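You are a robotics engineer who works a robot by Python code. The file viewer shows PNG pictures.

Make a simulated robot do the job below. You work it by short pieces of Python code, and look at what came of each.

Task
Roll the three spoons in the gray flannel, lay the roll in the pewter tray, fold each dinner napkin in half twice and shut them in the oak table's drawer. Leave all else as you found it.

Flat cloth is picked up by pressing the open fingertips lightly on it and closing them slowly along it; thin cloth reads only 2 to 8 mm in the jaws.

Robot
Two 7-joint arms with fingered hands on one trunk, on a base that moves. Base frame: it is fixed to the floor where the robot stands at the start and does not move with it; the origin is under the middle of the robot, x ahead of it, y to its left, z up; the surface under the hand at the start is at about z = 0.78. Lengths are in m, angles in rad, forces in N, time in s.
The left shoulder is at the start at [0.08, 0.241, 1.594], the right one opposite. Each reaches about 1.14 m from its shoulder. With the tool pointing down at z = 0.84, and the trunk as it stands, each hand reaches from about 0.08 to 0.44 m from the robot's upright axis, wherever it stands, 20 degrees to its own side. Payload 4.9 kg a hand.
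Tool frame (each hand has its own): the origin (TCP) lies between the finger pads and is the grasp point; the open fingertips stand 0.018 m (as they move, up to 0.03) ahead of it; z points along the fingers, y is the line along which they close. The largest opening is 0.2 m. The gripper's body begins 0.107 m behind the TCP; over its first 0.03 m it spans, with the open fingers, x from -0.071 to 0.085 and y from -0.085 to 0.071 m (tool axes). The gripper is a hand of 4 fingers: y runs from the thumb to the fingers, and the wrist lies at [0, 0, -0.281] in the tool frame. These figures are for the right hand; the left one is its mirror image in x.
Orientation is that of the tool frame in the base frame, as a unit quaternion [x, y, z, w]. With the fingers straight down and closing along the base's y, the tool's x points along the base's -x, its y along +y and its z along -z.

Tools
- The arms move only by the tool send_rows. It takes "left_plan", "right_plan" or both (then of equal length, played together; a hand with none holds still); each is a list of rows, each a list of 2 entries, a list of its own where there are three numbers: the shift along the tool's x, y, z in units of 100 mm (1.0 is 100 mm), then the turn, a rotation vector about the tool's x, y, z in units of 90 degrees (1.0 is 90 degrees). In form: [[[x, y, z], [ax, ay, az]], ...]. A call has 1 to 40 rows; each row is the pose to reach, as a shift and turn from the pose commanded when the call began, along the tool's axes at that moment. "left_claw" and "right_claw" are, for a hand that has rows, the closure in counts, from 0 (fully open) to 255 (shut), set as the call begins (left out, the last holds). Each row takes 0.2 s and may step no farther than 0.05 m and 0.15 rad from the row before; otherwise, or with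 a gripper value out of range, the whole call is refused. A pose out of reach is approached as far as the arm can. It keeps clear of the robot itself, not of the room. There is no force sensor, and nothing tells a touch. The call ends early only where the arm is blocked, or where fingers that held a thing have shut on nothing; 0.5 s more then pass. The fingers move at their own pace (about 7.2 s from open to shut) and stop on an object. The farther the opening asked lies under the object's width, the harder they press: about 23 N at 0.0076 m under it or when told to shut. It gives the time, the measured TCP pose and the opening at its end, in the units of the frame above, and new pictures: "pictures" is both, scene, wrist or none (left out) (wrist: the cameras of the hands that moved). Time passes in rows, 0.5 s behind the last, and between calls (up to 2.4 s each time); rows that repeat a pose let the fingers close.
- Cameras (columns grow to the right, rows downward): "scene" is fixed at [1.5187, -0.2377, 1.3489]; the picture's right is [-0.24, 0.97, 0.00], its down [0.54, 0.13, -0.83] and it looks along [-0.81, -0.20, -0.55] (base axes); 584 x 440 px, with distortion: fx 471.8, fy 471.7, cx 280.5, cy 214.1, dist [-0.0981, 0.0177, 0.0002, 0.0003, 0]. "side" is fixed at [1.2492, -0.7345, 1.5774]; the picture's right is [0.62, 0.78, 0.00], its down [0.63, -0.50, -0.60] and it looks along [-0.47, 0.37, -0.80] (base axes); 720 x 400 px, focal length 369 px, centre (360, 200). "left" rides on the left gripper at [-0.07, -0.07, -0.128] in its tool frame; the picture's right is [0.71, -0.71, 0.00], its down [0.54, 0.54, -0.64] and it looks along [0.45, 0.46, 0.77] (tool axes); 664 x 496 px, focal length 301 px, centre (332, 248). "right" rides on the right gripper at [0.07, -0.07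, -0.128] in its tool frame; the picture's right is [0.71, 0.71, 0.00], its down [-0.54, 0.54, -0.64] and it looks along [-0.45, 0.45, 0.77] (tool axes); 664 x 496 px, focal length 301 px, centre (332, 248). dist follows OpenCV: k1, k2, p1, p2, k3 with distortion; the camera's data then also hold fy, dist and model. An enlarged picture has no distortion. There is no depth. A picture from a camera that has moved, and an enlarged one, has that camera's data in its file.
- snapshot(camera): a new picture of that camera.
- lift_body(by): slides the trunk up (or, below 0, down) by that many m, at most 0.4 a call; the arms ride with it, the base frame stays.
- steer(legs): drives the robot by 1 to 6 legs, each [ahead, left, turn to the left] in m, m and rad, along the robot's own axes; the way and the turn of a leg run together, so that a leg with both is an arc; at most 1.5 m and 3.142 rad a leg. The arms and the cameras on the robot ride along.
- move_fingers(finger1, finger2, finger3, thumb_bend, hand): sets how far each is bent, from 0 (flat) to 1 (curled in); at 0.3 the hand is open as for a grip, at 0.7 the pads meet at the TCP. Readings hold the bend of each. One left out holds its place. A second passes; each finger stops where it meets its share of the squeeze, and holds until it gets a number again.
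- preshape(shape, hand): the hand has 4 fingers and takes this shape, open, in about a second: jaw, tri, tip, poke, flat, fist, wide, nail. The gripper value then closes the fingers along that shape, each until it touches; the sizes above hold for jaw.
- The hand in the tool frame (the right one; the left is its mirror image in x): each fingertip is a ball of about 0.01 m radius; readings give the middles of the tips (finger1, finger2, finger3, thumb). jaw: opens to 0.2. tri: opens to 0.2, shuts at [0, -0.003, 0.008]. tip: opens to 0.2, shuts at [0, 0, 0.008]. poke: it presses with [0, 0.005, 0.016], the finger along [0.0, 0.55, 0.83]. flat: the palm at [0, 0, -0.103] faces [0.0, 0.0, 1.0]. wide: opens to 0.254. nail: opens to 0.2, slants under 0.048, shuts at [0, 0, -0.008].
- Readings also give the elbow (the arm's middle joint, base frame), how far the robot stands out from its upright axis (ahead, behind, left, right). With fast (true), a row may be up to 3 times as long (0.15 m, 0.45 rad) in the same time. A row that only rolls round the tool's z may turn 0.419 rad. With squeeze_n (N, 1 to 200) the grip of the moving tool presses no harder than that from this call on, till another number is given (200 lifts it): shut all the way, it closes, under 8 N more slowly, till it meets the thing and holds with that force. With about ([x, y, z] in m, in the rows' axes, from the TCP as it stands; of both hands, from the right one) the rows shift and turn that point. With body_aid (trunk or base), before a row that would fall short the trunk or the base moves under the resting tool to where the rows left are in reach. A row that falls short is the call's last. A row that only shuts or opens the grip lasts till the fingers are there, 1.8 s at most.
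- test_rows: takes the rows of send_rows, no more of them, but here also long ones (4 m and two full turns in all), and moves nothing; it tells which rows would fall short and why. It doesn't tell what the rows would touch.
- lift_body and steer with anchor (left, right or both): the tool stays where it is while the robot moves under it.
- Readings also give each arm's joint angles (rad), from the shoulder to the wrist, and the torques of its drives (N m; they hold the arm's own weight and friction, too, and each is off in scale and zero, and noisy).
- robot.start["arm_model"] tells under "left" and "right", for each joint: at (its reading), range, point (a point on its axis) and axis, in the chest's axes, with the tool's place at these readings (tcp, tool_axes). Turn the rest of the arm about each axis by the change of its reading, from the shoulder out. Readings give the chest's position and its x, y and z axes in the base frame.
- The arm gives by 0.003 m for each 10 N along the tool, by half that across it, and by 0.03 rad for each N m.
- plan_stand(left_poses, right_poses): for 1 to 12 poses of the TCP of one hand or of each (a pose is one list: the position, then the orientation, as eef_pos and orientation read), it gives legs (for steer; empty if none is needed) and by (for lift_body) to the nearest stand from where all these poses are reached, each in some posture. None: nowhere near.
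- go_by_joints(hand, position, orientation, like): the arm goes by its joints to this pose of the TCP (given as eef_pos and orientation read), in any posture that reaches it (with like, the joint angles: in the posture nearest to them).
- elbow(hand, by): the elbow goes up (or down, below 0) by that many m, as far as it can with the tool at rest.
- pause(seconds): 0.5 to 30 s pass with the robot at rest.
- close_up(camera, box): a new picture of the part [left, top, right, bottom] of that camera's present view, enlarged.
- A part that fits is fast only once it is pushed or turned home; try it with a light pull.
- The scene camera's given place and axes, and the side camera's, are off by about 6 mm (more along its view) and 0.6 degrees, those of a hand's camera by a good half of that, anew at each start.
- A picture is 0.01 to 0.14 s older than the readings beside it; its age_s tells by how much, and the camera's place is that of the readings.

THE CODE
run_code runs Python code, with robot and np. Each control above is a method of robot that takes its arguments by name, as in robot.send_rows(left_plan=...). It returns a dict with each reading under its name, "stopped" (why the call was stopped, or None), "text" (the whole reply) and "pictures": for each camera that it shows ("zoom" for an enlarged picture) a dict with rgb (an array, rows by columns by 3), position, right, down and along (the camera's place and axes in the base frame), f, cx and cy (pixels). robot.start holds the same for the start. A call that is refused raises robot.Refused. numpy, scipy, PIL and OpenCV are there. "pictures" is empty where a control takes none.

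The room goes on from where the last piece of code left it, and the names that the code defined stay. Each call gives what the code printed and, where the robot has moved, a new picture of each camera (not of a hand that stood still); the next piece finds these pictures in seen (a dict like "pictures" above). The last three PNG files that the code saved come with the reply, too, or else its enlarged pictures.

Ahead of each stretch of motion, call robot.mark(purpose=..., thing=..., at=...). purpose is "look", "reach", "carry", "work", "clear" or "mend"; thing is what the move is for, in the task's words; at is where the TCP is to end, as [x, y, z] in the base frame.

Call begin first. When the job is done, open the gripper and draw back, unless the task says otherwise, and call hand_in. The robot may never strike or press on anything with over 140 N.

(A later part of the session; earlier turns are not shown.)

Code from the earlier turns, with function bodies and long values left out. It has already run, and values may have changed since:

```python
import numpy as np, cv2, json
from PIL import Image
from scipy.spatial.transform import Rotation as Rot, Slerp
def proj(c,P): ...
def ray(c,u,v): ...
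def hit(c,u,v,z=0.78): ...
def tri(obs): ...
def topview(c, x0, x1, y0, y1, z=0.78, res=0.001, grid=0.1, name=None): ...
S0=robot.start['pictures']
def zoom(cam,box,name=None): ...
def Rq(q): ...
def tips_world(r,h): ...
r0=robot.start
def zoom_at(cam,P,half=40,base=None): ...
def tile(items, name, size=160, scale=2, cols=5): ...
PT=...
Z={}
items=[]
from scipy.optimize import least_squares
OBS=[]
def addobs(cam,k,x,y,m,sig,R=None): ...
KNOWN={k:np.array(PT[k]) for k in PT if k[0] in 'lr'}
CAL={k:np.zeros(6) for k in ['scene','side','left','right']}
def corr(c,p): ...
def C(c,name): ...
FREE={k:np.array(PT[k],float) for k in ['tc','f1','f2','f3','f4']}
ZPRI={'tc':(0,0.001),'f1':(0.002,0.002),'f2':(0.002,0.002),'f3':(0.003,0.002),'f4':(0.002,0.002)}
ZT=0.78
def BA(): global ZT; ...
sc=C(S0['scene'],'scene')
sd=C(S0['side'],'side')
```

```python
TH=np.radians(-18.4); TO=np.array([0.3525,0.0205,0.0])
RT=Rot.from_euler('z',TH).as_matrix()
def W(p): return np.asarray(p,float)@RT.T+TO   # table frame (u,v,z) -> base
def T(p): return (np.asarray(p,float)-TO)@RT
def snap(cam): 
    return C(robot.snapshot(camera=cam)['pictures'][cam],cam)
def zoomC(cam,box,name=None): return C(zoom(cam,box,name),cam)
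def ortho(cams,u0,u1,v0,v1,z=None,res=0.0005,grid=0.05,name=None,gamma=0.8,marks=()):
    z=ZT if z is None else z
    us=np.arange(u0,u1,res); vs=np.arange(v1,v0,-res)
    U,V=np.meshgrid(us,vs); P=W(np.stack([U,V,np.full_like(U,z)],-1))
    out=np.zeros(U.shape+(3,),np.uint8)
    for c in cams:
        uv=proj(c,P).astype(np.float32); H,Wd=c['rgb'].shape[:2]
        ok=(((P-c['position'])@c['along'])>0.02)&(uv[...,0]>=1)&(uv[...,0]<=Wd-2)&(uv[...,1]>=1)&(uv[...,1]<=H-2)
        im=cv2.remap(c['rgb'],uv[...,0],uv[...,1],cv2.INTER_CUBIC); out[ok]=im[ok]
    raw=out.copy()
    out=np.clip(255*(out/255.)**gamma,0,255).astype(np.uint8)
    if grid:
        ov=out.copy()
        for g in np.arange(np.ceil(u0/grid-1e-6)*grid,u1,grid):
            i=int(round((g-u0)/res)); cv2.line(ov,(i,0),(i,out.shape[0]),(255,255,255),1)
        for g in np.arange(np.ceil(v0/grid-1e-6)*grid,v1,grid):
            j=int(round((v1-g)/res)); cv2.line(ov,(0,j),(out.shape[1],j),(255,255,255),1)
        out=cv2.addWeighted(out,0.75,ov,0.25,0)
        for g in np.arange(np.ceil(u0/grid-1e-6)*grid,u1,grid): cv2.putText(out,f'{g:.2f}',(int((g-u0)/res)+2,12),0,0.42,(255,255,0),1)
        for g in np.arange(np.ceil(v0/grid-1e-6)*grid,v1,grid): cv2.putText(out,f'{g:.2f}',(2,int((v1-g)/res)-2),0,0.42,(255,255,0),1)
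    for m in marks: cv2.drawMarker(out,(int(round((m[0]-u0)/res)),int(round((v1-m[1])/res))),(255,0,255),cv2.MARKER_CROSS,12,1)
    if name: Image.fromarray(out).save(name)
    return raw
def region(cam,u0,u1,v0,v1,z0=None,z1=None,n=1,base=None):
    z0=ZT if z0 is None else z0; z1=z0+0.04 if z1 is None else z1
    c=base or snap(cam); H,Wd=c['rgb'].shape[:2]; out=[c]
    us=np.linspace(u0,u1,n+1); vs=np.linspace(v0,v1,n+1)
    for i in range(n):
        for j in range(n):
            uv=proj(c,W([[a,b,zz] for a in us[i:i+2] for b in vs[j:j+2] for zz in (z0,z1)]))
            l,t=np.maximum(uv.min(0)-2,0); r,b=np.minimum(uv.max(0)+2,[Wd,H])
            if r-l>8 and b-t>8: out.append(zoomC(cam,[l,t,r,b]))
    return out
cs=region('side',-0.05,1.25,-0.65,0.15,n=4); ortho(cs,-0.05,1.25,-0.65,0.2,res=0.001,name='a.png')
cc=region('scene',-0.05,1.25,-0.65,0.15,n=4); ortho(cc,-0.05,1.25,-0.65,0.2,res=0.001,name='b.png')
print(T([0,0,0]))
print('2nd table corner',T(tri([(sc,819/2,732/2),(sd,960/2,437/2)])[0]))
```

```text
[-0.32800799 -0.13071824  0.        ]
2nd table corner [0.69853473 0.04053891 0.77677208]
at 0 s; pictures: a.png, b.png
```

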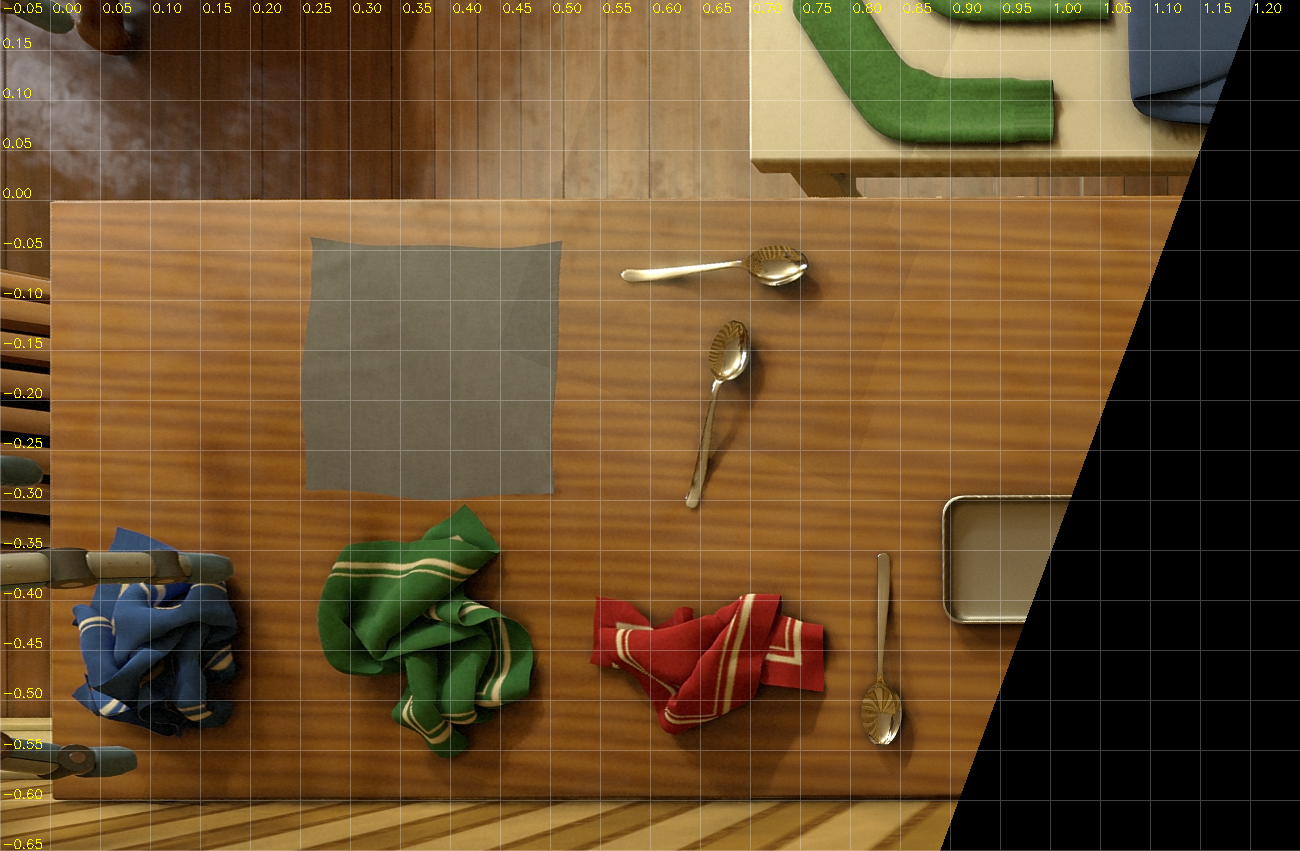

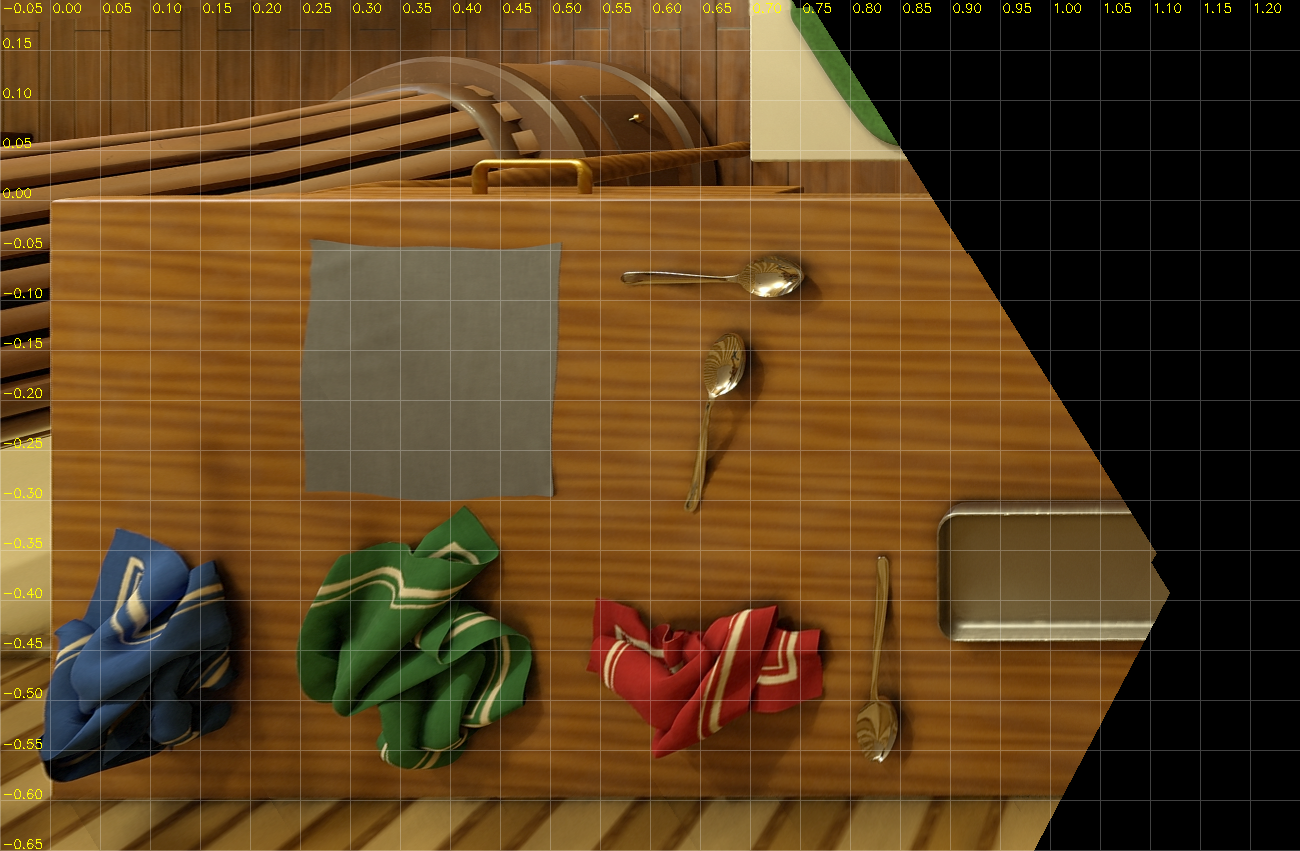

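```python
AM=robot.start['arm_model']
def fk(h,q):
    m=AM[h]; R=np.eye(3); t=np.zeros(3); pts=[]; axs=[]
    for i in range(7):
        p=R@np.array(m['point'][i])+t; a=R@np.array(m['axis'][i]); a/=np.linalg.norm(a); pts.append(p); axs.append(a)
        Ri=Rot.from_rotvec(a*(q[i]-m['at'][i])).as_matrix(); R=Ri@R; t=Ri@(t-p)+p
    return R@np.array(m['tcp'])+t, R@np.array(m['tool_axes']).T, np.array(pts), np.array(axs)
def ik(h,p,R,q0,iters=60):
    lo,hi=np.array(AM[h]['range']).T; q=np.array(q0,float)
    for it in range(iters):
        pp,RR,pts,axs=fk(h,q); e=np.concatenate([p-pp,0.3*Rot.from_matrix(R@RR.T).as_rotvec()])
        if np.linalg.norm(e)<5e-4: break
        J=np.vstack([np.cross(axs,pp-pts).T,0.3*axs.T]); act=np.ones(7)
        for _ in range(3):
            Ja=J*act; dq=Ja.T@np.linalg.solve(Ja@Ja.T+1e-3*np.eye(6),e)
            bad=((q+dq<lo+0.03)&(dq<0))|((q+dq>hi-0.03)&(dq>0))
            if not bad.any(): break
            act[bad]=0
        dq*=min(1,0.3/np.abs(dq).max()); q=np.clip(q+dq,lo+0.03,hi-0.03)
    return q,np.linalg.norm(e),pts
def ori(yaw,tilt=0,tdir=0):
    # table frame. yaw (deg): direction of the tool's +y (thumb->finger2). tilt (deg): fingers point toward tdir (deg)
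    y=np.array([np.cos(np.radians(yaw)),np.sin(np.radians(yaw)),0]); z=np.array([0,0,-1.]); R=np.stack([np.cross(y,z),y,z],1)
    d=np.array([np.cos(np.radians(tdir)),np.sin(np.radians(tdir)),0])
    return Rot.from_rotvec(np.cross(z,d)*np.radians(tilt)).as_matrix()@R
def feas(h,p,R,stand,zc,head=-90):
    Rc=Rot.from_euler('z',head,degrees=True).as_matrix(); pc=np.array([stand[0],stand[1],zc])
    q,e,pts=ik(h,Rc.T@(np.array(p)-pc),Rc.T@R,AM[h]['at'],150)
    return np.round(q,2),round(e,4),np.round(Rc@pts[3]+pc,2)
for zc in (1.30,1.38):
  print(zc)
  for h,p,R in [('left',[0.83,-0.47,0.797],ori(0)),('left',[0.83,-0.47,0.797],ori(180)),('left',[0.67,-0.07,0.797],ori(90)),('left',[0.67,-0.07,0.797],ori(-90)),('left',[0.40,-0.12,0.80],ori(90)),('left',[0.40,-0.12,0.80],ori(-90)),('left',[1.05,-0.365,0.81],ori(90)),('left',[1.05,-0.365,0.81],ori(-90)),('right',[0.27,-0.05,0.797],ori(90)),('right',[0.27,-0.05,0.797],ori(-90)),('right',[0.1,-0.45,0.797],ori(0))]:
    print(h,p,np.round(R[:,1]),*feas(h,p,R,(0.37,0.33),zc))
```

```text
1.3
left [0.83, -0.47, 0.797] [1. 0. 0.] [ 0.77  1.06 -1.2   1.03  0.94 -1.59  1.72] 0.0001 [ 0.86 -0.06  1.09]
left [0.83, -0.47, 0.797] [-1.  0.  0.] [ 0.8   1.32 -1.72  1.03  1.43 -1.32 -1.31] 0.0001 [ 0.89 -0.07  1.19]
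left [0.67, -0.07, 0.797] [0. 1. 0.] [ 1.31 -0.62 -0.89  2.44 -0.52 -1.8   2.4 ] 0.0604 [0.37 0.28 0.92]
left [0.67, -0.07, 0.797] [ 0. -1.  0.] [ 1.45  1.17 -2.06  2.38  0.95 -1.56  1.04] 0.0002 [1.01 0.17 1.11]
left [0.4, -0.12, 0.8] [0. 1. 0.] [ 1.39 -0.77 -1.44  2.15 -0.82 -1.89  2.82] 0.0 [0.3  0.27 0.98]
left [0.4, -0.12, 0.8] [ 0. -1.  0.] [ 0.69  0.92 -1.77  2.15  0.93 -1.77  1.46] 0.0001 [ 0.8  -0.04  1.03]
left [1.05, -0.365, 0.81] [0. 1. 0.] [ 0.95  0.9  -0.74  1.04  0.56 -1.76  2.82] 0.0 [0.9  0.02 1.05]
left [1.05, -0.365, 0.81] [ 0. -1.  0.] [ 1.13  1.3  -1.64  1.04  1.36 -1.38 -0.07] 0.0001 [0.98 0.04 1.18]
right [0.27, -0.05, 0.797] [0. 1. 0.] [-1.09 -0.46  0.55  2.44  0.27 -1.8  -2.43] 0.0807 [-0.03  0.31  0.88]
right [0.27, -0.05, 0.797] [ 0. -1.  0.] [-1.65  1.24  2.07  2.36 -0.98 -1.49 -0.82] 0.0 [0.55 0.25 1.13]
right [0.1, -0.45, 0.797] [1. 0. 0.] [-0.57  0.99  1.26  1.28 -0.92 -1.66 -2.16] 0.0001 [ 0.3  -0.09  1.07]
1.38
left [0.83, -0.47, 0.797] [1. 0. 0.] [ 0.72  1.01 -1.24  0.87  0.94 -1.44  1.67] 0.0005 [ 0.84 -0.06  1.16]
left [0.83, -0.47, 0.797] [-1.  0.  0.] [ 0.73  1.24 -1.78  0.86  1.44 -1.21 -1.38] 0.0003 [ 0.86 -0.08  1.23]
left [0.67, -0.07, 0.797] [0. 1. 0.] [ 1.33 -0.42 -0.88  2.25 -0.35 -1.95  2.52] 0.0001 [0.45 0.26 0.96]
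left [0.67, -0.07, 0.797] [ 0. -1.  0.] [ 1.42  1.15 -2.21  2.24  0.84 -1.4   1.03] 0.0001 [1.   0.16 1.17]
left [0.4, -0.12, 0.8] [0. 1. 0.] [ 1.35 -0.77 -1.28  2.03 -0.74 -1.72  2.85] 0.0 [0.31 0.28 1.05]
left [0.4, -0.12, 0.8] [ 0. -1.  0.] [ 0.71  0.89 -1.91  2.03  0.83 -1.61  1.42] 0.0001 [ 0.8  -0.03  1.09]
left [1.05, -0.365, 0.81] [0. 1. 0.] [ 0.9   0.85 -0.69  0.88  0.5  -1.61  2.75] 0.0001 [0.88 0.01 1.11]
left [1.05, -0.365, 0.81] [ 0. -1.  0.] [ 1.07  1.2  -1.65  0.88  1.33 -1.28 -0.14] 0.0002 [0.96 0.02 1.22]
right [0.27, -0.05, 0.797] [0. 1. 0.] [-1.5  -0.37  0.84  2.23  0.3  -1.97 -2.34] 0.0004 [-0.01  0.23  0.95]
right [0.27, -0.05, 0.797] [ 0. -1.  0.] [-1.6   1.23  2.24  2.23 -0.88 -1.31 -0.85] 0.0001 [0.54 0.23 1.21]
right [0.1, -0.45, 0.797] [1. 0. 0.] [-0.54  0.94  1.31  1.14 -0.89 -1.52 -2.11] 0.0003 [ 0.28 -0.08  1.13]
at 0 s; pictures: none, as the robot has not moved
```

```python
LAST=robot.start
def base_T(r=None):
    x,y,h=(r or LAST)['robot x, y, heading']; p=T([x,y,0]); return p[0],p[1],h-TH
def leg(a,b):
    # constant-twist leg from pose a to pose b (u,v,heading)
    d=np.array(b[:2])-a[:2]; c,s=np.cos(a[2]),np.sin(a[2]); d=np.array([c*d[0]+s*d[1],-s*d[0]+c*d[1]]); w=b[2]-a[2]
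    if abs(w)<1e-6: return [float(d[0]),float(d[1]),0.0]
    V=np.array([[np.sin(w),-(1-np.cos(w))],[1-np.cos(w),np.sin(w)]])/w
    t=np.linalg.solve(V,d); return [float(t[0]),float(t[1]),float(w)]
def pose(h,r=None):
    r=r or LAST; return T(r[h+'_eef_pos']), RT.T@Rq(r[h+'_orientation'])
def show(r=None,hands=('left','right')):
    r=r or LAST
    print('t',r['time'],'stopped',r['stopped'],'base',np.round(base_T(r),3),'chest z',r['chest position'][2])
    for h in hands:
        p,R=pose(h,r); print(h,np.round(p,4),'y',np.round(R[:,1],2),'z',np.round(R[:,2],2),'w',r[h+'_gripper_width'],r[h+'_shape'],'q',np.round(r[h+'_joint angles'],2),'elb',np.round(T(r[h+'_elbow']),2))
a=np.array(base_T()); b=np.array([-0.35,0.10,a[2]]); c=np.array([0.36,0.35,-np.pi/2])
legs=[leg(a,b),leg(b,c)]; print(legs)
robot.mark(purpose='reach',thing='spoons',at=W([0.34,-0.15,0.974]).tolist())
LAST=robot.steer(legs=legs); print(LAST['text']); show()
```

```text
[[0.05230712513147735, 0.22436059863646307, 0.0], [0.5019634325479683, 0.7206331570259821, -1.8939369091618532]]
time: 6.5
left_eef_pos: [0.6225, -0.2225, 0.9741]
left_orientation: [0.816, 0.579, 0.001, 0.0]
left_gripper_width: 0.1999
left_shape: jaw
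left_bend: [0.3, 0.3, 0.3, 0.3]
left_fingertips: [[-0.1098, 0.0003, 0.0083], [0.0, 0.1098, 0.0085], [0.1104, 0.0001, 0.0079], [-0.0004, -0.1102, 0.0084]]
left_joint angles: [0.606, 0.482, -1.546, 1.819, 0.494, -1.801, 2.63]
left_joint torques: [-0.73, 15.41, 7.91, 9.38, 0.18, 0.11, 0.01]
left_elbow: [1.025, -0.129, 1.198]
right_eef_pos: [0.1885, -0.0892, 1.005]
right_orientation: [0.816, 0.579, 0.001, 0.0]
right_gripper_width: 0.1999
right_shape: jaw
right_bend: [0.3, 0.3, 0.3, 0.3]
right_fingertips: [[0.1098, 0.0004, 0.0075], [0.0005, 0.1093, 0.0084], [-0.1084, -0.0005, 0.0083], [0.0, -0.1106, 0.0074]]
right_joint angles: [-0.653, 0.602, 1.593, 1.871, -0.62, -1.805, -2.679]
right_joint torques: [1.33, 23.1, -9.0, 7.3, 0.0, 0.18, -0.09]
right_elbow: [0.594, -0.012, 1.225]
trunk travel left (down, up): [-0.612, 0.228]
robot x, y, heading: [0.8128, 0.2371, -1.908]
stands out: [0.63, 0.3, 0.4, 0.6]
chest position: [0.8054, 0.2332, 1.5936]
chest axes: [[-0.3301, -0.9439, -0.0031], [0.9439, -0.3301, 0.001], [-0.002, -0.0026, 1.0]]
cut short: leg 2
t 6.5 stopped None base [ 0.368  0.351 -1.587] chest z 1.5936
left [ 0.3329 -0.1454  0.9741] y [ 1.   -0.02  0.  ] z [ 0.  0. -1.] w 0.1999 jaw q [ 0.61  0.48 -1.55  1.82  0.49 -1.8   2.63] elb [0.69 0.07 1.2 ]
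right [-0.121  -0.1559  1.005 ] y [ 1.   -0.02  0.  ] z [ 0.  0. -1.] w 0.1999 jaw q [-0.65  0.6   1.59  1.87 -0.62 -1.8  -2.68] elb [0.24 0.05 1.23]
at 6 s; pictures: scene, right, left, side
```

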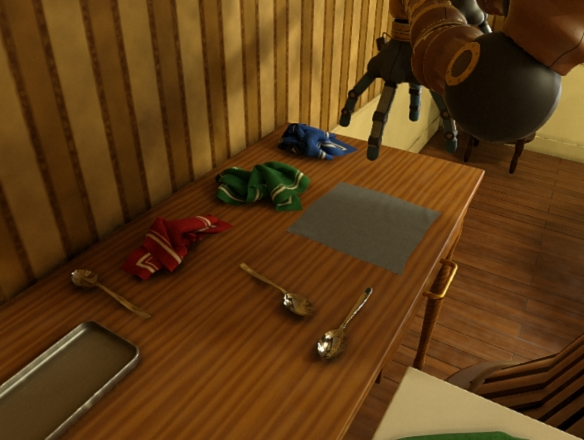

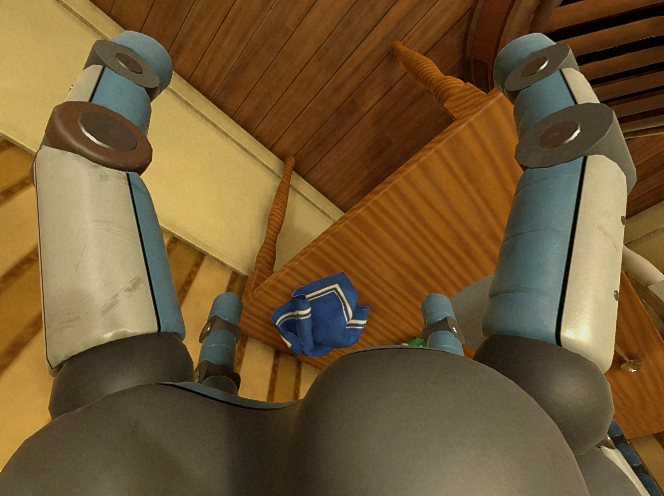

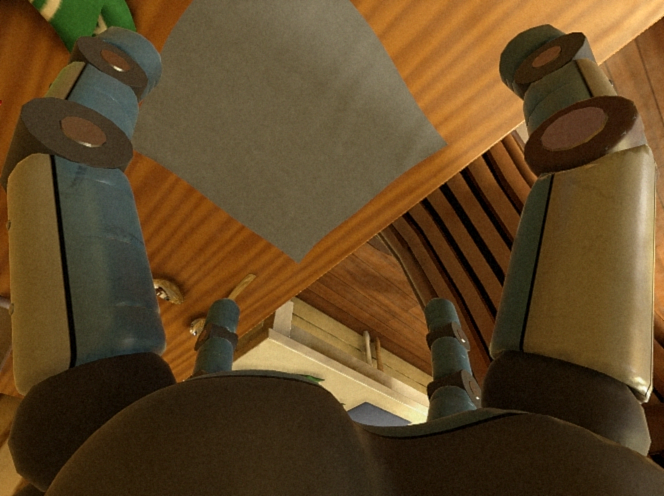

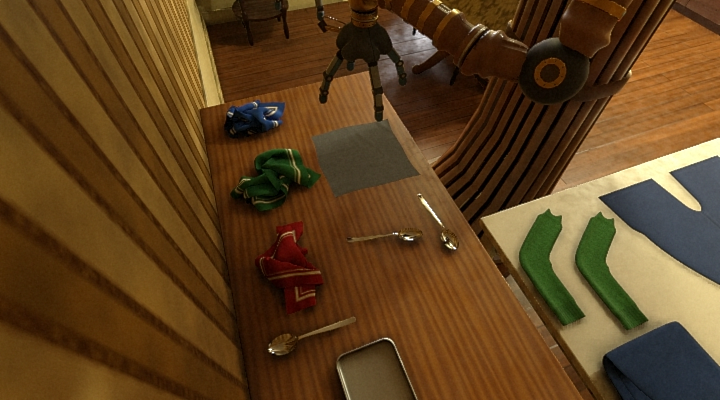

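```python
S1=dict(seen); items=[]
def addview(cam,k,P,tag,half=None):
    half=half or S1[cam]['rgb'].shape[1]/10
    z=zoom_at(cam,P,half=half,base=S1); Z[cam,tag]=z; PT[tag]=np.array(P); u,v=proj(z,P); items.append((z,u,v,f'{cam} {tag} r={0.01*z["f"]/((P-z["position"])@z["along"])*2:.0f}'))
addview('left','f1',FREE['f1'],'f1b'); addview('left','f2',FREE['f2'],'f2b'); addview('right','tc',FREE['tc'],'tcb')
addview('left','f3',FREE['f3'],'f3b')
for cam in ['scene','side']:
    for i,P in enumerate(tips_world(LAST,'left')): addview(cam,'',P,f'L{i}')
tile(items,'a.png',size=140,scale=2,cols=4)
for h,n in (('left','b.png'),('right','c.png')):
    c=S1[h]; im=cv2.resize(c['rgb'],None,fx=2,fy=2,interpolation=cv2.INTER_CUBIC); im=np.clip(255*(im/255.)**0.7,0,255).astype(np.uint8)
    for P in tips_world(LAST,h):
        d=P-c['position']; d/=np.linalg.norm(d); a=np.cross(d,[0,0,1.]); a/=np.linalg.norm(a); b=np.cross(d,a); t=np.linspace(0,2*np.pi,40)[:,None]
        uv=proj(c,P+0.011*(a*np.cos(t)+b*np.sin(t)))*2+0.5; cv2.polylines(im,[np.round(uv).astype(np.int32)],True,(255,0,255),1)
    Image.fromarray(im[:760]).save(n)
```

```text
at 6 s; pictures: a.png, b.png, c.png
```

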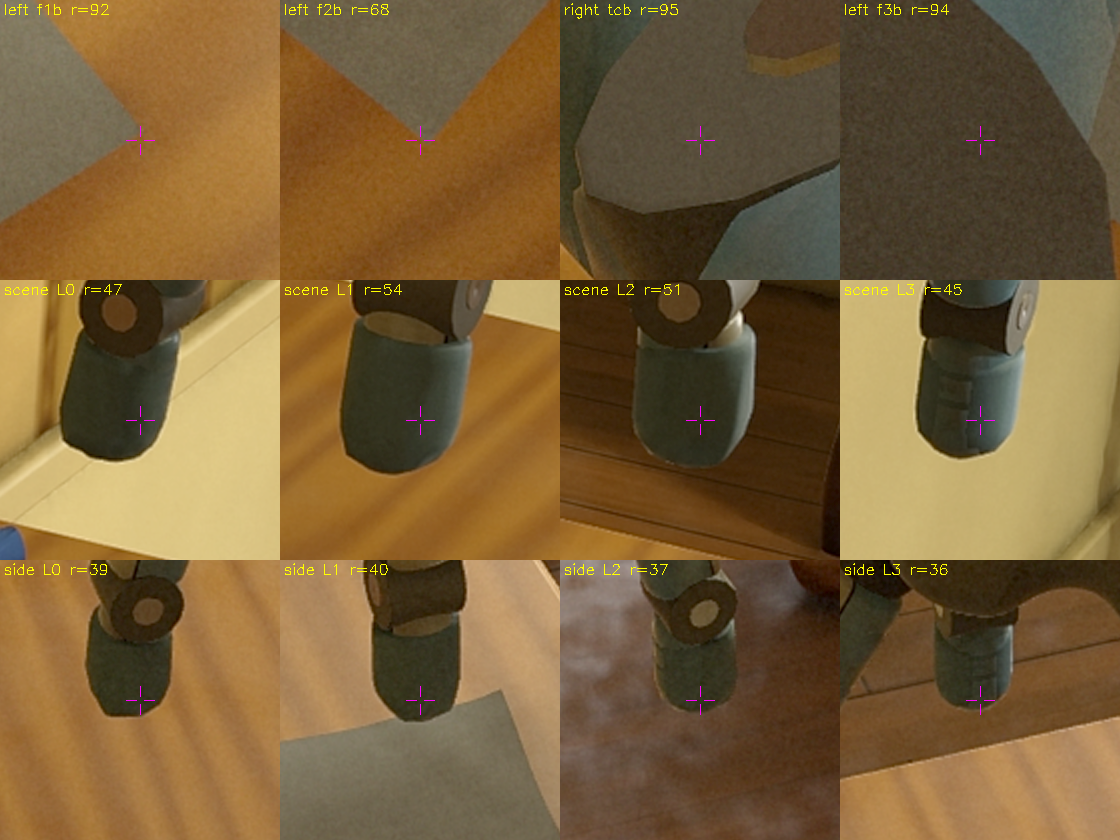

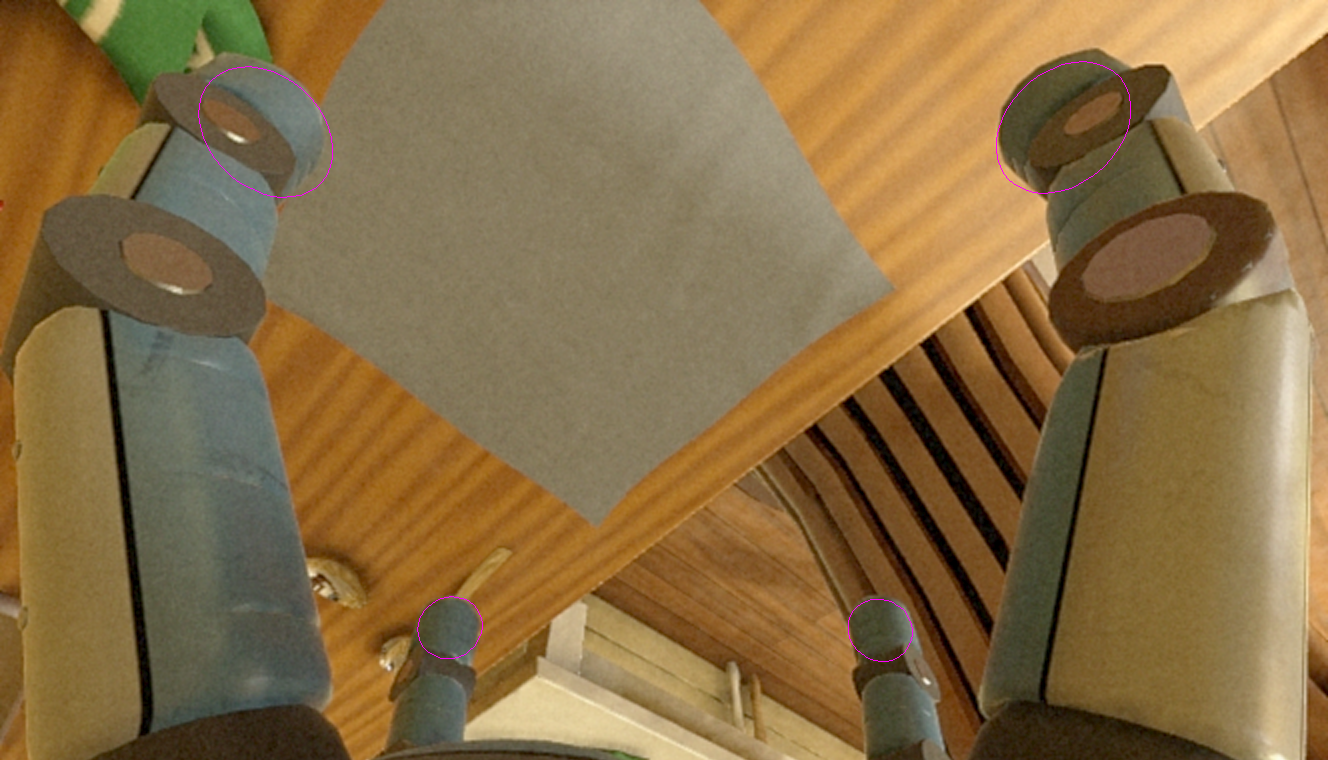

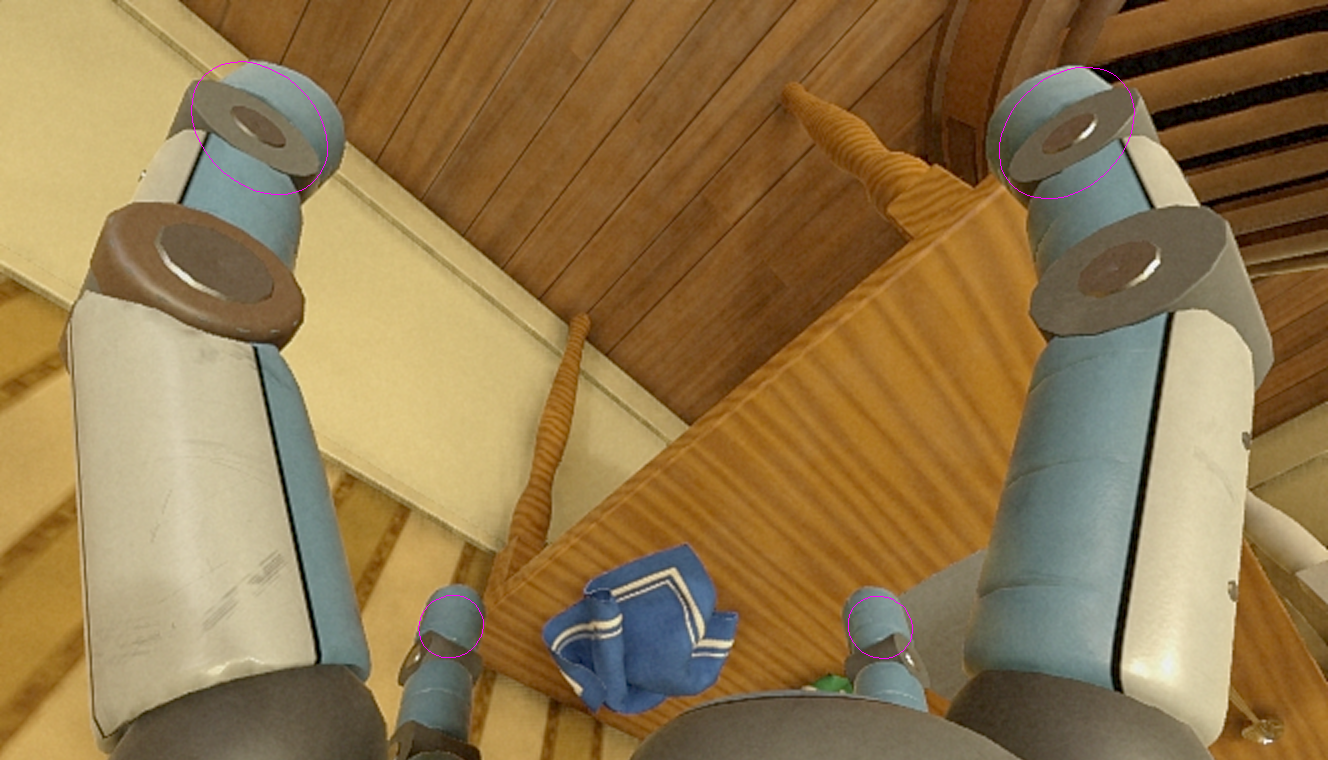

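```python
def addobs2(cam,tag,k,x,y,m,sig):
    z=Z[cam,tag]; u,v=proj(z,PT[tag]); OBS.append((cam,{a:b for a,b in z.items() if a!='rgb'},k,u+(x-m)/2,v+(y-m)/2,sig))
addobs2('left','f1b','f1',146,135,140,2); addobs2('left','f2b','f2',146,143,140,2)
for cam,t,x,y in [('scene','L0',113,134),('scene','L1',120,139),('scene','L2',132,135),('scene','L3',126,133),('side','L0',128,117),('side','L1',136,120),('side','L2',136,115),('side','L3',133,114)]:
    KNOWN[t]=PT[t]; addobs2(cam,t,t,x,y,140,2.5)
for h,offs in (('left',{(450,628):(0,-1),(880,630):(-1,-3),(265,132):(-10,-10),(1063,127):(4,-10)}),('right',{(452,627):(2,-11),(880,627):(-3,-9),(260,128):(15,0),(1067,133):(-13,-2)})):
    c={a:b for a,b in S1[h].items() if a!='rgb'}
    for i,P in enumerate(tips_world(LAST,h)):
        uv=proj(c,P); k=min(offs,key=lambda k:np.linalg.norm(np.array(k)-2*uv)); KNOWN[f'{h}own{i}']=P
        OBS.append((h,c,f'{h}own{i}',uv[0]+offs[k][0]/2,uv[1]+offs[k][1]/2,1.0 if k[1]>400 else 2.5))
s=BA(); print({k:np.round(T(v),4) for k,v in FREE.items()})
zs={}
for i,(b) in enumerate([(0.55,0.78,-0.11,-0.03),(0.61,0.72,-0.32,-0.11),(0.79,0.87,-0.56,-0.34)]):
    for cam in ['scene','side']: zs[cam,i]=region(cam,*b,z1=ZT+0.025)[1]
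def cat(L,name,g=0.8):
    h=max(a.shape[0] for a in L); im=np.hstack([np.pad(a,((0,h-a.shape[0]),(0,0),(0,0))) for a in L]); Image.fromarray(np.clip(255*(im/255.)**g,0,255).astype(np.uint8)).save(name); print(name,[a.shape[:2] for a in L])
for i,n in enumerate('abc'): cat([zs['scene',i]['rgb'],zs['side',i]['rgb']],n+'.png')
```

```text
rms 0.5873724530381805 ZT 0.7791914484161537
scene [ 3.9  2.  11.4] [0.22 0.08 0.19]
side [-3.  -1.1 -1.9] [-0.41  0.19  0.18]
left [0.5 1.  1.4] [ 0.03 -0.09  0.04]
right [-0.2  1.4 -4.4] [-0.39  0.01 -0.15]
{'tc': array([ 1.000e-04, -1.000e-04,  7.791e-01]), 'f1': array([ 0.2645, -0.0372,  0.7825]), 'f2': array([ 0.5128, -0.0397,  0.7805]), 'f3': array([ 0.5063, -0.2922,  0.7821]), 'f4': array([ 0.2582, -0.2893,  0.7809])}
a.png [(443, 584), (400, 720)]
b.png [(443, 584), (400, 720)]
c.png [(443, 584), (400, 720)]
at 6 s; pictures: a.png, b.png, c.png
```

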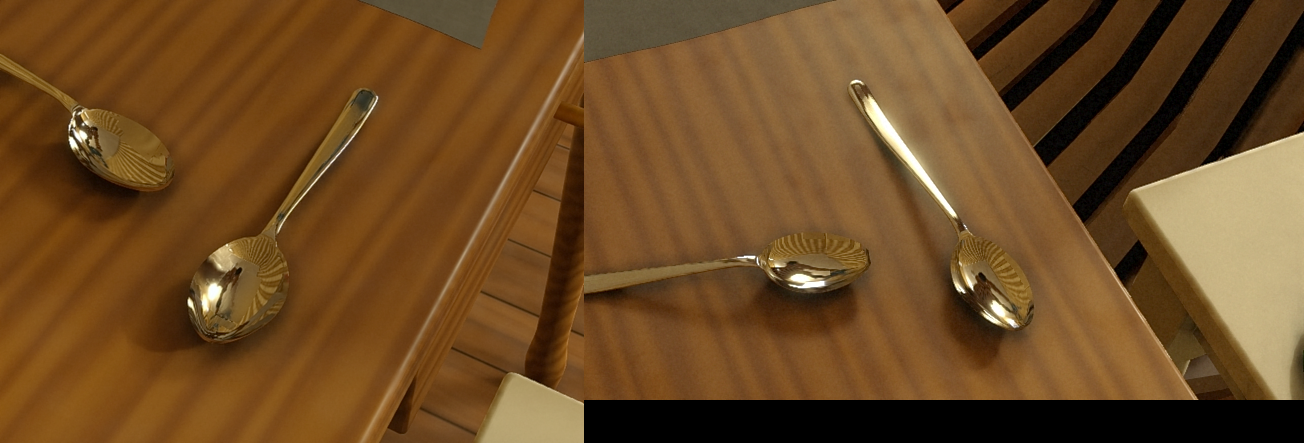

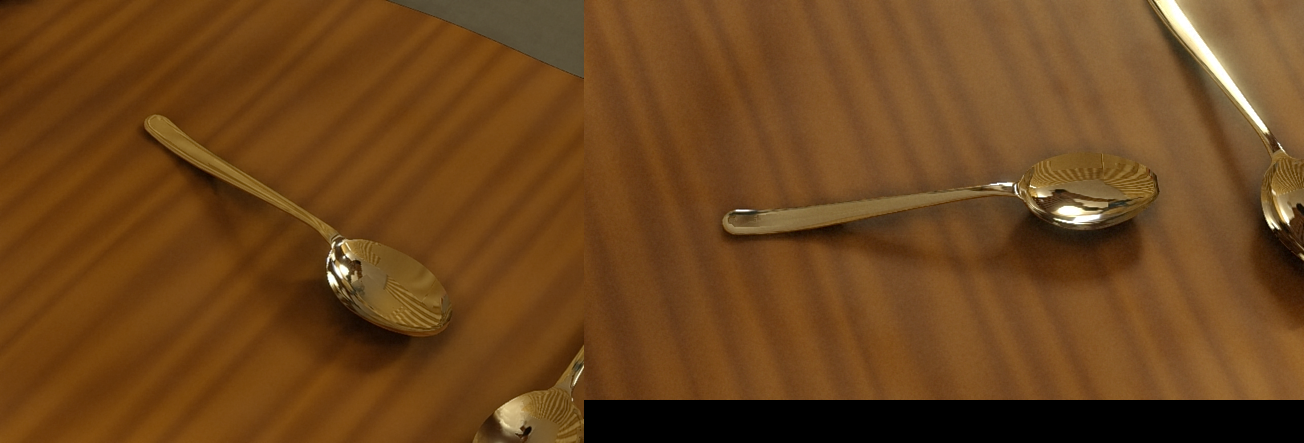

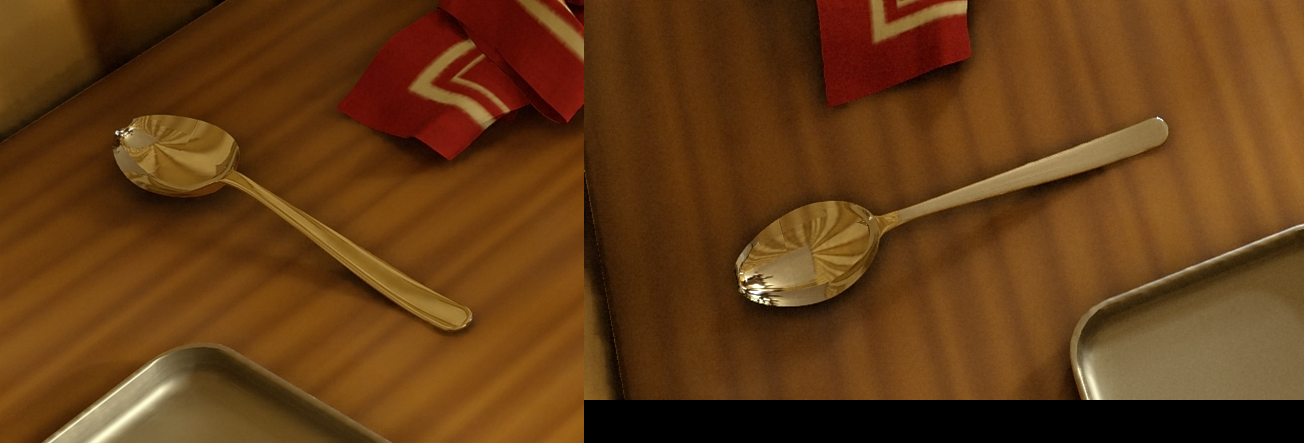

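```python
pts={0:[((368,90),(854,81)),((270,233),(963,232)),((207,340),(1022,327))],1:[((147,118),(723,224)),((334,238),(1019,190)),((448,327),(1158,182))],2:[((470,322),(1167,127)),((230,176),(880,225)),((118,134),(738,286))]}
SP={}
for i in pts:
    SP[i]=[]
    for a,b in pts[i]:
        P,e=tri([(zs['scene',i],*a),(zs['side',i],b[0]-584,b[1])]); SP[i].append(T(P)); print(i,np.round(T(P)-[0,0,ZT],4),round(e[0],4))
    d=SP[i][2]-SP[i][0]; print('len',np.linalg.norm(d),'dir',np.degrees(np.arctan2(d[1],d[0])))
# handle profile: centre line seen by side camera intersected with the spoon's vertical plane
def on_plane(c,u,v,p0,n):
    d=RT.T@ray(c,u,v); o=T(c['position']); return o+d*((p0-o)@n)/(d@n)
d=SP[1][2]-SP[1][0]; d[2]=0; d/=np.linalg.norm(d); n=np.array([-d[1],d[0],0])
for u,v in [(750,221),(800,218),(850,210),(900,202),(950,195),(990,188),(1010,189)]:
    p=on_plane(zs['side',1],u-584,v,SP[1][0],n); print(round((p-SP[1][0])@d,3),round(p[2]-ZT,4))
```

```text
0 [ 0.5757 -0.0758  0.0044] 0.0004
0 [ 0.7002 -0.0706  0.0178] 0.0001
0 [ 0.7634 -0.0679  0.0142] 0.0004
len 0.1880430951774521 dir 2.4139252682308845
1 [ 0.6424 -0.307   0.0033] 0.0001
1 [ 0.6796 -0.1846  0.0196] 0.0002
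1 [ 0.6934 -0.1241  0.0134] 0.0004
len 0.19015517117574504 dir 74.42601971933682
2 [ 0.8333 -0.3515  0.0027] 0.0011
2 [ 0.8341 -0.4798  0.0141] 0.0011
2 [ 0.8384 -0.5414  0.0121] 0.0004
len 0.19027638611673764 dir -88.44655806470799
0.012 0.004
0.034 0.0035
0.055 0.0073
0.077 0.0111
0.099 0.014
0.116 0.0175
0.125 0.0155
at 6 s; pictures: none, as the robot has not moved
```

```python
CMD={h:pose(h) for h in ('left','right')}
def sync(*hs):
    for h in hs or ('left','right'): CMD[h]=pose(h)
def claw(w): return int(round(np.clip(255*(1-w/0.2),0,255)))
def make_path(wps,v=0.2,w=0.65,blend=0.5,hold=0,pre=0,tmin=0):
    # wps: {hand:[(p,R[,speed]),...]} in the table frame, equal counts; gives {hand:[(p,R)]} at 0.2 s
    hs=list(wps); n=len(wps[hs[0]]); K={}
    for h in hs:
        K[h]=[CMD[h]]
        for x in wps[h]: K[h].append((np.array(K[h][-1][0] if x[0] is None else x[0],float),K[h][-1][1] if len(x)<2 or x[1] is None else x[1]))
    dur=[]
    for i in range(n):
        d=1e-3
        for h in hs:
            vv=wps[h][i][2] if len(wps[h][i])>2 else v
            d=max(d,np.linalg.norm(K[h][i+1][0]-K[h][i][0])/vv,Rot.from_matrix(K[h][i+1][1]@K[h][i][1].T).magnitude()/w)
        dur.append(d)
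    ts=np.r_[0,np.cumsum(dur)]; N=int(np.ceil(max(ts[-1]+blend,tmin)/0.2-1e-6)); ts*=(N*0.2-blend)/ts[-1]
    out={}
    for h in hs:
        P=np.array([k[0] for k in K[h]]); sl=Slerp(ts,Rot.from_matrix([k[1] for k in K[h]])); L=[CMD[h]]*pre
        for j in range(1,N+1):
            tt=np.clip(j*0.2-np.linspace(0,blend,15),0,ts[-1])
            L.append((np.array([np.interp(tt,ts,P[:,a]).mean() for a in range(3)]),sl(tt).mean().as_matrix()))
        out[h]=L+[L[-1]]*hold
    return out
def to_rows(h,L):
    p0,R0=CMD[h]; return [[(R0.T@(p-p0)*10).tolist(),(Rot.from_matrix(R0.T@R).as_rotvec()/(np.pi/2)).tolist()] for p,R in L]
def play(path,lw=None,rw=None,free=True,pictures='none',**kw):
    global LAST
    hs=list(path); N=len(path[hs[0]])
    for a in range(0,N,40):
        args={h+'_plan':to_rows(h,path[h][a:a+40]) for h in hs}
        if a==0:
            if lw is not None: args['left_claw']=claw(lw)
            if rw is not None: args['right_claw']=claw(rw)
        if pictures!='none': args['pictures']=pictures
        LAST=robot.send_rows(**args,**kw)
        for h in hs: CMD[h]=path[h][a:a+40][-1]
        extra=[l for l in LAST['text'].split('\n') if not l.startswith(('time','left_','right_','trunk travel','robot x','stands out','chest '))]
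        if extra: print('NOTE',extra)
        err={h:(np.round((pose(h)[0]-CMD[h][0])*1000,1).tolist(),round(np.degrees(Rot.from_matrix(pose(h)[1]@CMD[h][1].T).magnitude()),1)) for h in hs}
        bad=LAST['stopped'] or any(np.linalg.norm(e[0])>15 or e[1]>6 for e in err.values())
        print('rows',min(40,N-a),'err mm/deg',err,'w',{h:LAST[h+'_gripper_width'] for h in hs})
        if bad: sync(*hs); show(); raise RuntimeError(f"stopped: {LAST['stopped']}")
    if free: sync(*hs)
    return LAST
def move(left=None,right=None,lw=None,rw=None,free=True,v=0.2,w=0.65,blend=0.5,hold=0,pre=0,tmin=0,**kw):
    wps={h:x for h,x in (('left',left),('right',right)) if x}
    return play(make_path(wps,v,w,blend,hold,pre,tmin),lw,rw,free,**kw)
def grip(lw=None,rw=None,n=1,free=False,**kw):
    return play({h:[CMD[h]]*n for h,x in (('left',lw),('right',rw)) if x is not None},lw,rw,free,**kw)
def test(left=None,right=None,v=0.2,**k):
    path=make_path({h:x for h,x in (('left',left),('right',right)) if x},v,**k)
    N=len(next(iter(path.values()))); idx=list(range(N)) if N<=40 else list(np.round(np.linspace(0,N-1,40)).astype(int))
    r=robot.test_rows(**{h+'_plan':to_rows(h,[L[i] for i in idx]) for h,L in path.items()}); print('TEST',N,r['text']); return r
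def mark(p,thing,at): robot.mark(purpose=p,thing=thing,at=[round(float(x),4) for x in W(at)])
def tipsT(h): return T(tips_world(LAST,h))
def spoon_pt(i,s):
    d=SP[i][2]-SP[i][0]; d=d*[1,1,0]; d/=np.linalg.norm(d); p=SP[i][0]+d*s; p[2]=ZT; return p,np.degrees(np.arctan2(d[1],d[0]))
g,a=spoon_pt(0,0.108); print(g,a)
mark('reach','spoon',g+[0,0,0.0205])
LAST=robot.preshape(shape='tip',hand='left'); print(LAST['left_fingertips'],LAST['left_bend'],LAST['left_gripper_width']); sync()
wp=[(g+[0,0,0.09],ori(a-90))]
test(left=wp+[(g+[0,0,0.02],None)])
```

```text
[ 0.68364492 -0.07122087  0.77919145] 2.4139252682308845
[[-0.143, 0.0003, -0.0102], [0.0, 0.1098, 0.0085], [0.1429, -0.0001, -0.0106], [-0.0004, -0.1102, 0.0084]] [0.0, 0.3, 0.0, 0.3] 0.1999
TEST 16 every row is in reach
left fingertips at the last pose, as now bent (base frame): [[0.842, -0.222, 0.81], [0.949, -0.367, 0.792], [1.117, -0.301, 0.809], [1.01, -0.156, 0.792]]
at 7 s; pictures: scene, side
```

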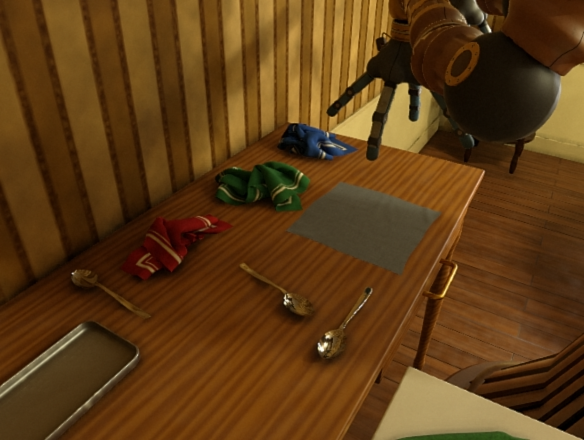

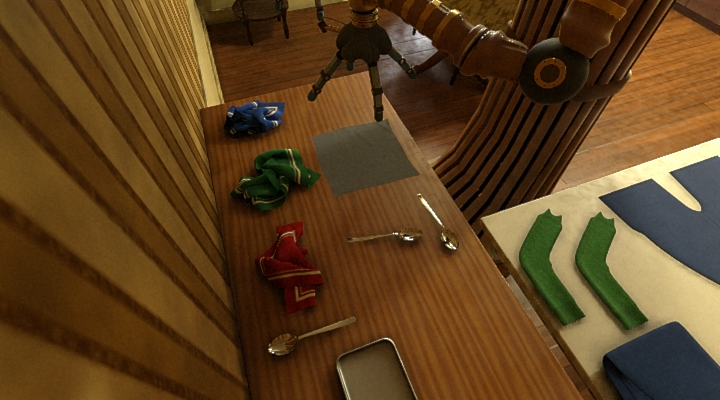

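```python
move(left=[(g+[-0.03,-0.005,0.14],ori(a-90)),(g+[0,0,0.06],None,0.1)],lw=0.026,tmin=4.6)
show(hands=['left']); print(LAST['left_fingertips'],LAST['left_bend'])
def overlay(c,P,r=6,col=(255,0,255),g=0.8,line=False):
    im=np.ascontiguousarray(np.clip(255*(c['rgb']/255.)**g,0,255).astype(np.uint8)); uv=proj(c,W(np.array(P).reshape(-1,3)))
    for u,v in uv:
        if abs(u)<5e3 and abs(v)<5e3: cv2.drawMarker(im,(int(round(u)),int(round(v))),col,cv2.MARKER_CROSS,2*r,1)
    return im
def look(cam,P,half):
    c=snap(cam); H,Wd=c['rgb'].shape[:2]; Pw=W(P); u,v=proj(c,Pw); hw=min(half*c['f']/((Pw-c['position'])@c['along']),Wd/2); hh=hw*H/Wd
    u=np.clip(u,hw,Wd-hw); v=np.clip(v,hh,H-hh); return zoomC(cam,[u-hw,v-hh,u+hw,v+hh])
c=look('left',g+[0,0,0.015],0.08); c2=look('scene',g+[0,0,0.06],0.17)
cat([overlay(c,SP[0]+[g+[0,0,0.0155]]),overlay(c2,tipsT('left'))],'a.png',1)
```

```text
NOTE ["left joints allow a turn about the tool's z of: [4.363, -2.443]"]
rows 23 err mm/deg {'left': ([0.2, 0.9, -0.1], np.float64(0.3))} w {'left': 0.026}
t 13.1 stopped None base [ 0.369  0.351 -1.587] chest z 1.5937
left [ 0.6839 -0.0703  0.8391] y [ 0.04 -1.   -0.  ] z [-0.  0. -1.] w 0.026 tip q [ 1.3   1.09 -2.42  1.85  0.74 -1.03  1.07] elb [0.96 0.13 1.36]
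[[-0.1461, 0.0001, -0.013], [0.0, 0.0218, 0.0077], [0.1433, -0.0005, -0.0117], [0.0001, -0.0234, 0.0094]] [0.0, 0.65, 0.0, 0.65]
a.png [(496, 664), (443, 584)]
at 13 s; pictures: scene, left, side, a.png
```

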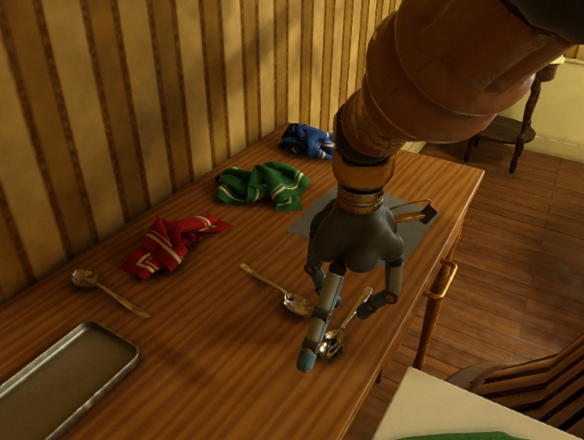

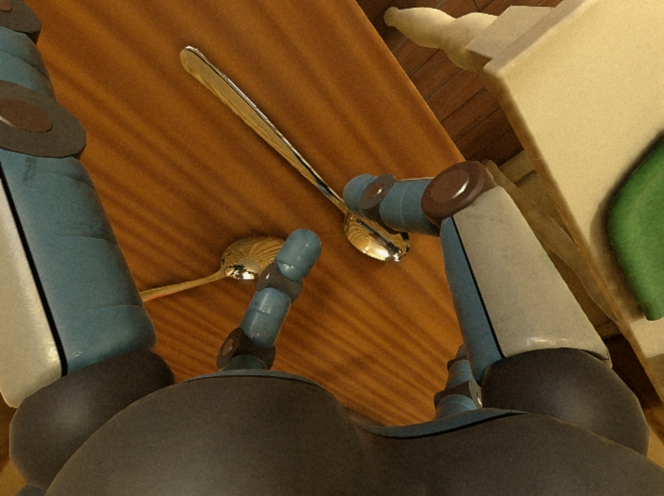

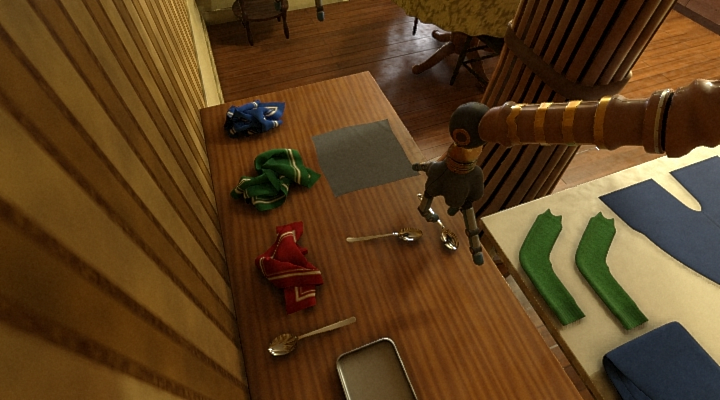

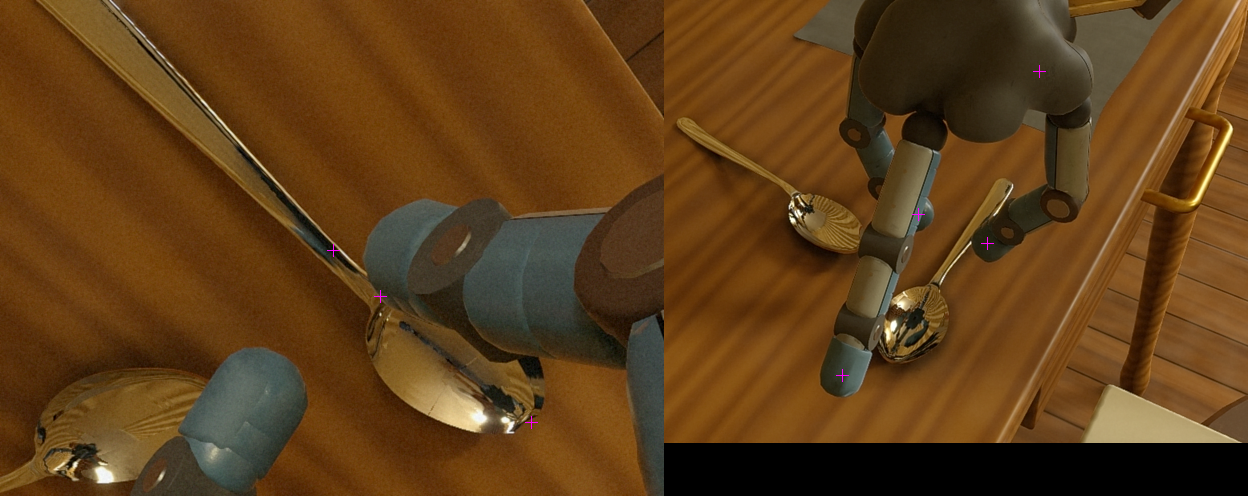

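```python
GZ=0.0215
move(left=[(g+[0,0.0003,GZ],ori(a-90),0.06)])
grip(lw=0,squeeze_n=12); print(LAST['left_fingertips'])
mark('carry','spoon',[0.398,-0.133,ZT+0.025])
move(left=[(g+[0,0,0.06],None,0.05)])
c=look('left',g+[0,0,0.05],0.1); c2=look('scene',g+[0,0,0.04],0.15)
cat([overlay(c,np.array(SP[0])+[0,0,0.06-GZ]),overlay(c2,np.array(SP[0])+[0,0,0.06-GZ])],'a.png',1)
```

```text
NOTE ["left joints allow a turn about the tool's z of: [4.189, -2.443]"]
rows 6 err mm/deg {'left': ([0.1, 0.4, 0.8], np.float64(0.3))} w {'left': 0.026}
NOTE ["left joints allow a turn about the tool's z of: [4.189, -2.443]"]
rows 1 err mm/deg {'left': ([0.1, 0.0, 0.0], np.float64(0.0))} w {'left': 0.0019}
[[-0.1309, 0.0002, -0.0006], [-0.0003, 0.0042, 0.0054], [0.1319, 0.0, -0.0022], [-0.0005, -0.0066, 0.0064]]
NOTE ["left joints allow a turn about the tool's z of: [4.363, -2.443]"]
rows 7 err mm/deg {'left': ([0.1, -0.1, -0.6], np.float64(0.0))} w {'left': 0.0}
a.png [(496, 664), (443, 584)]
at 18 s; pictures: scene, left, side, a.png
```

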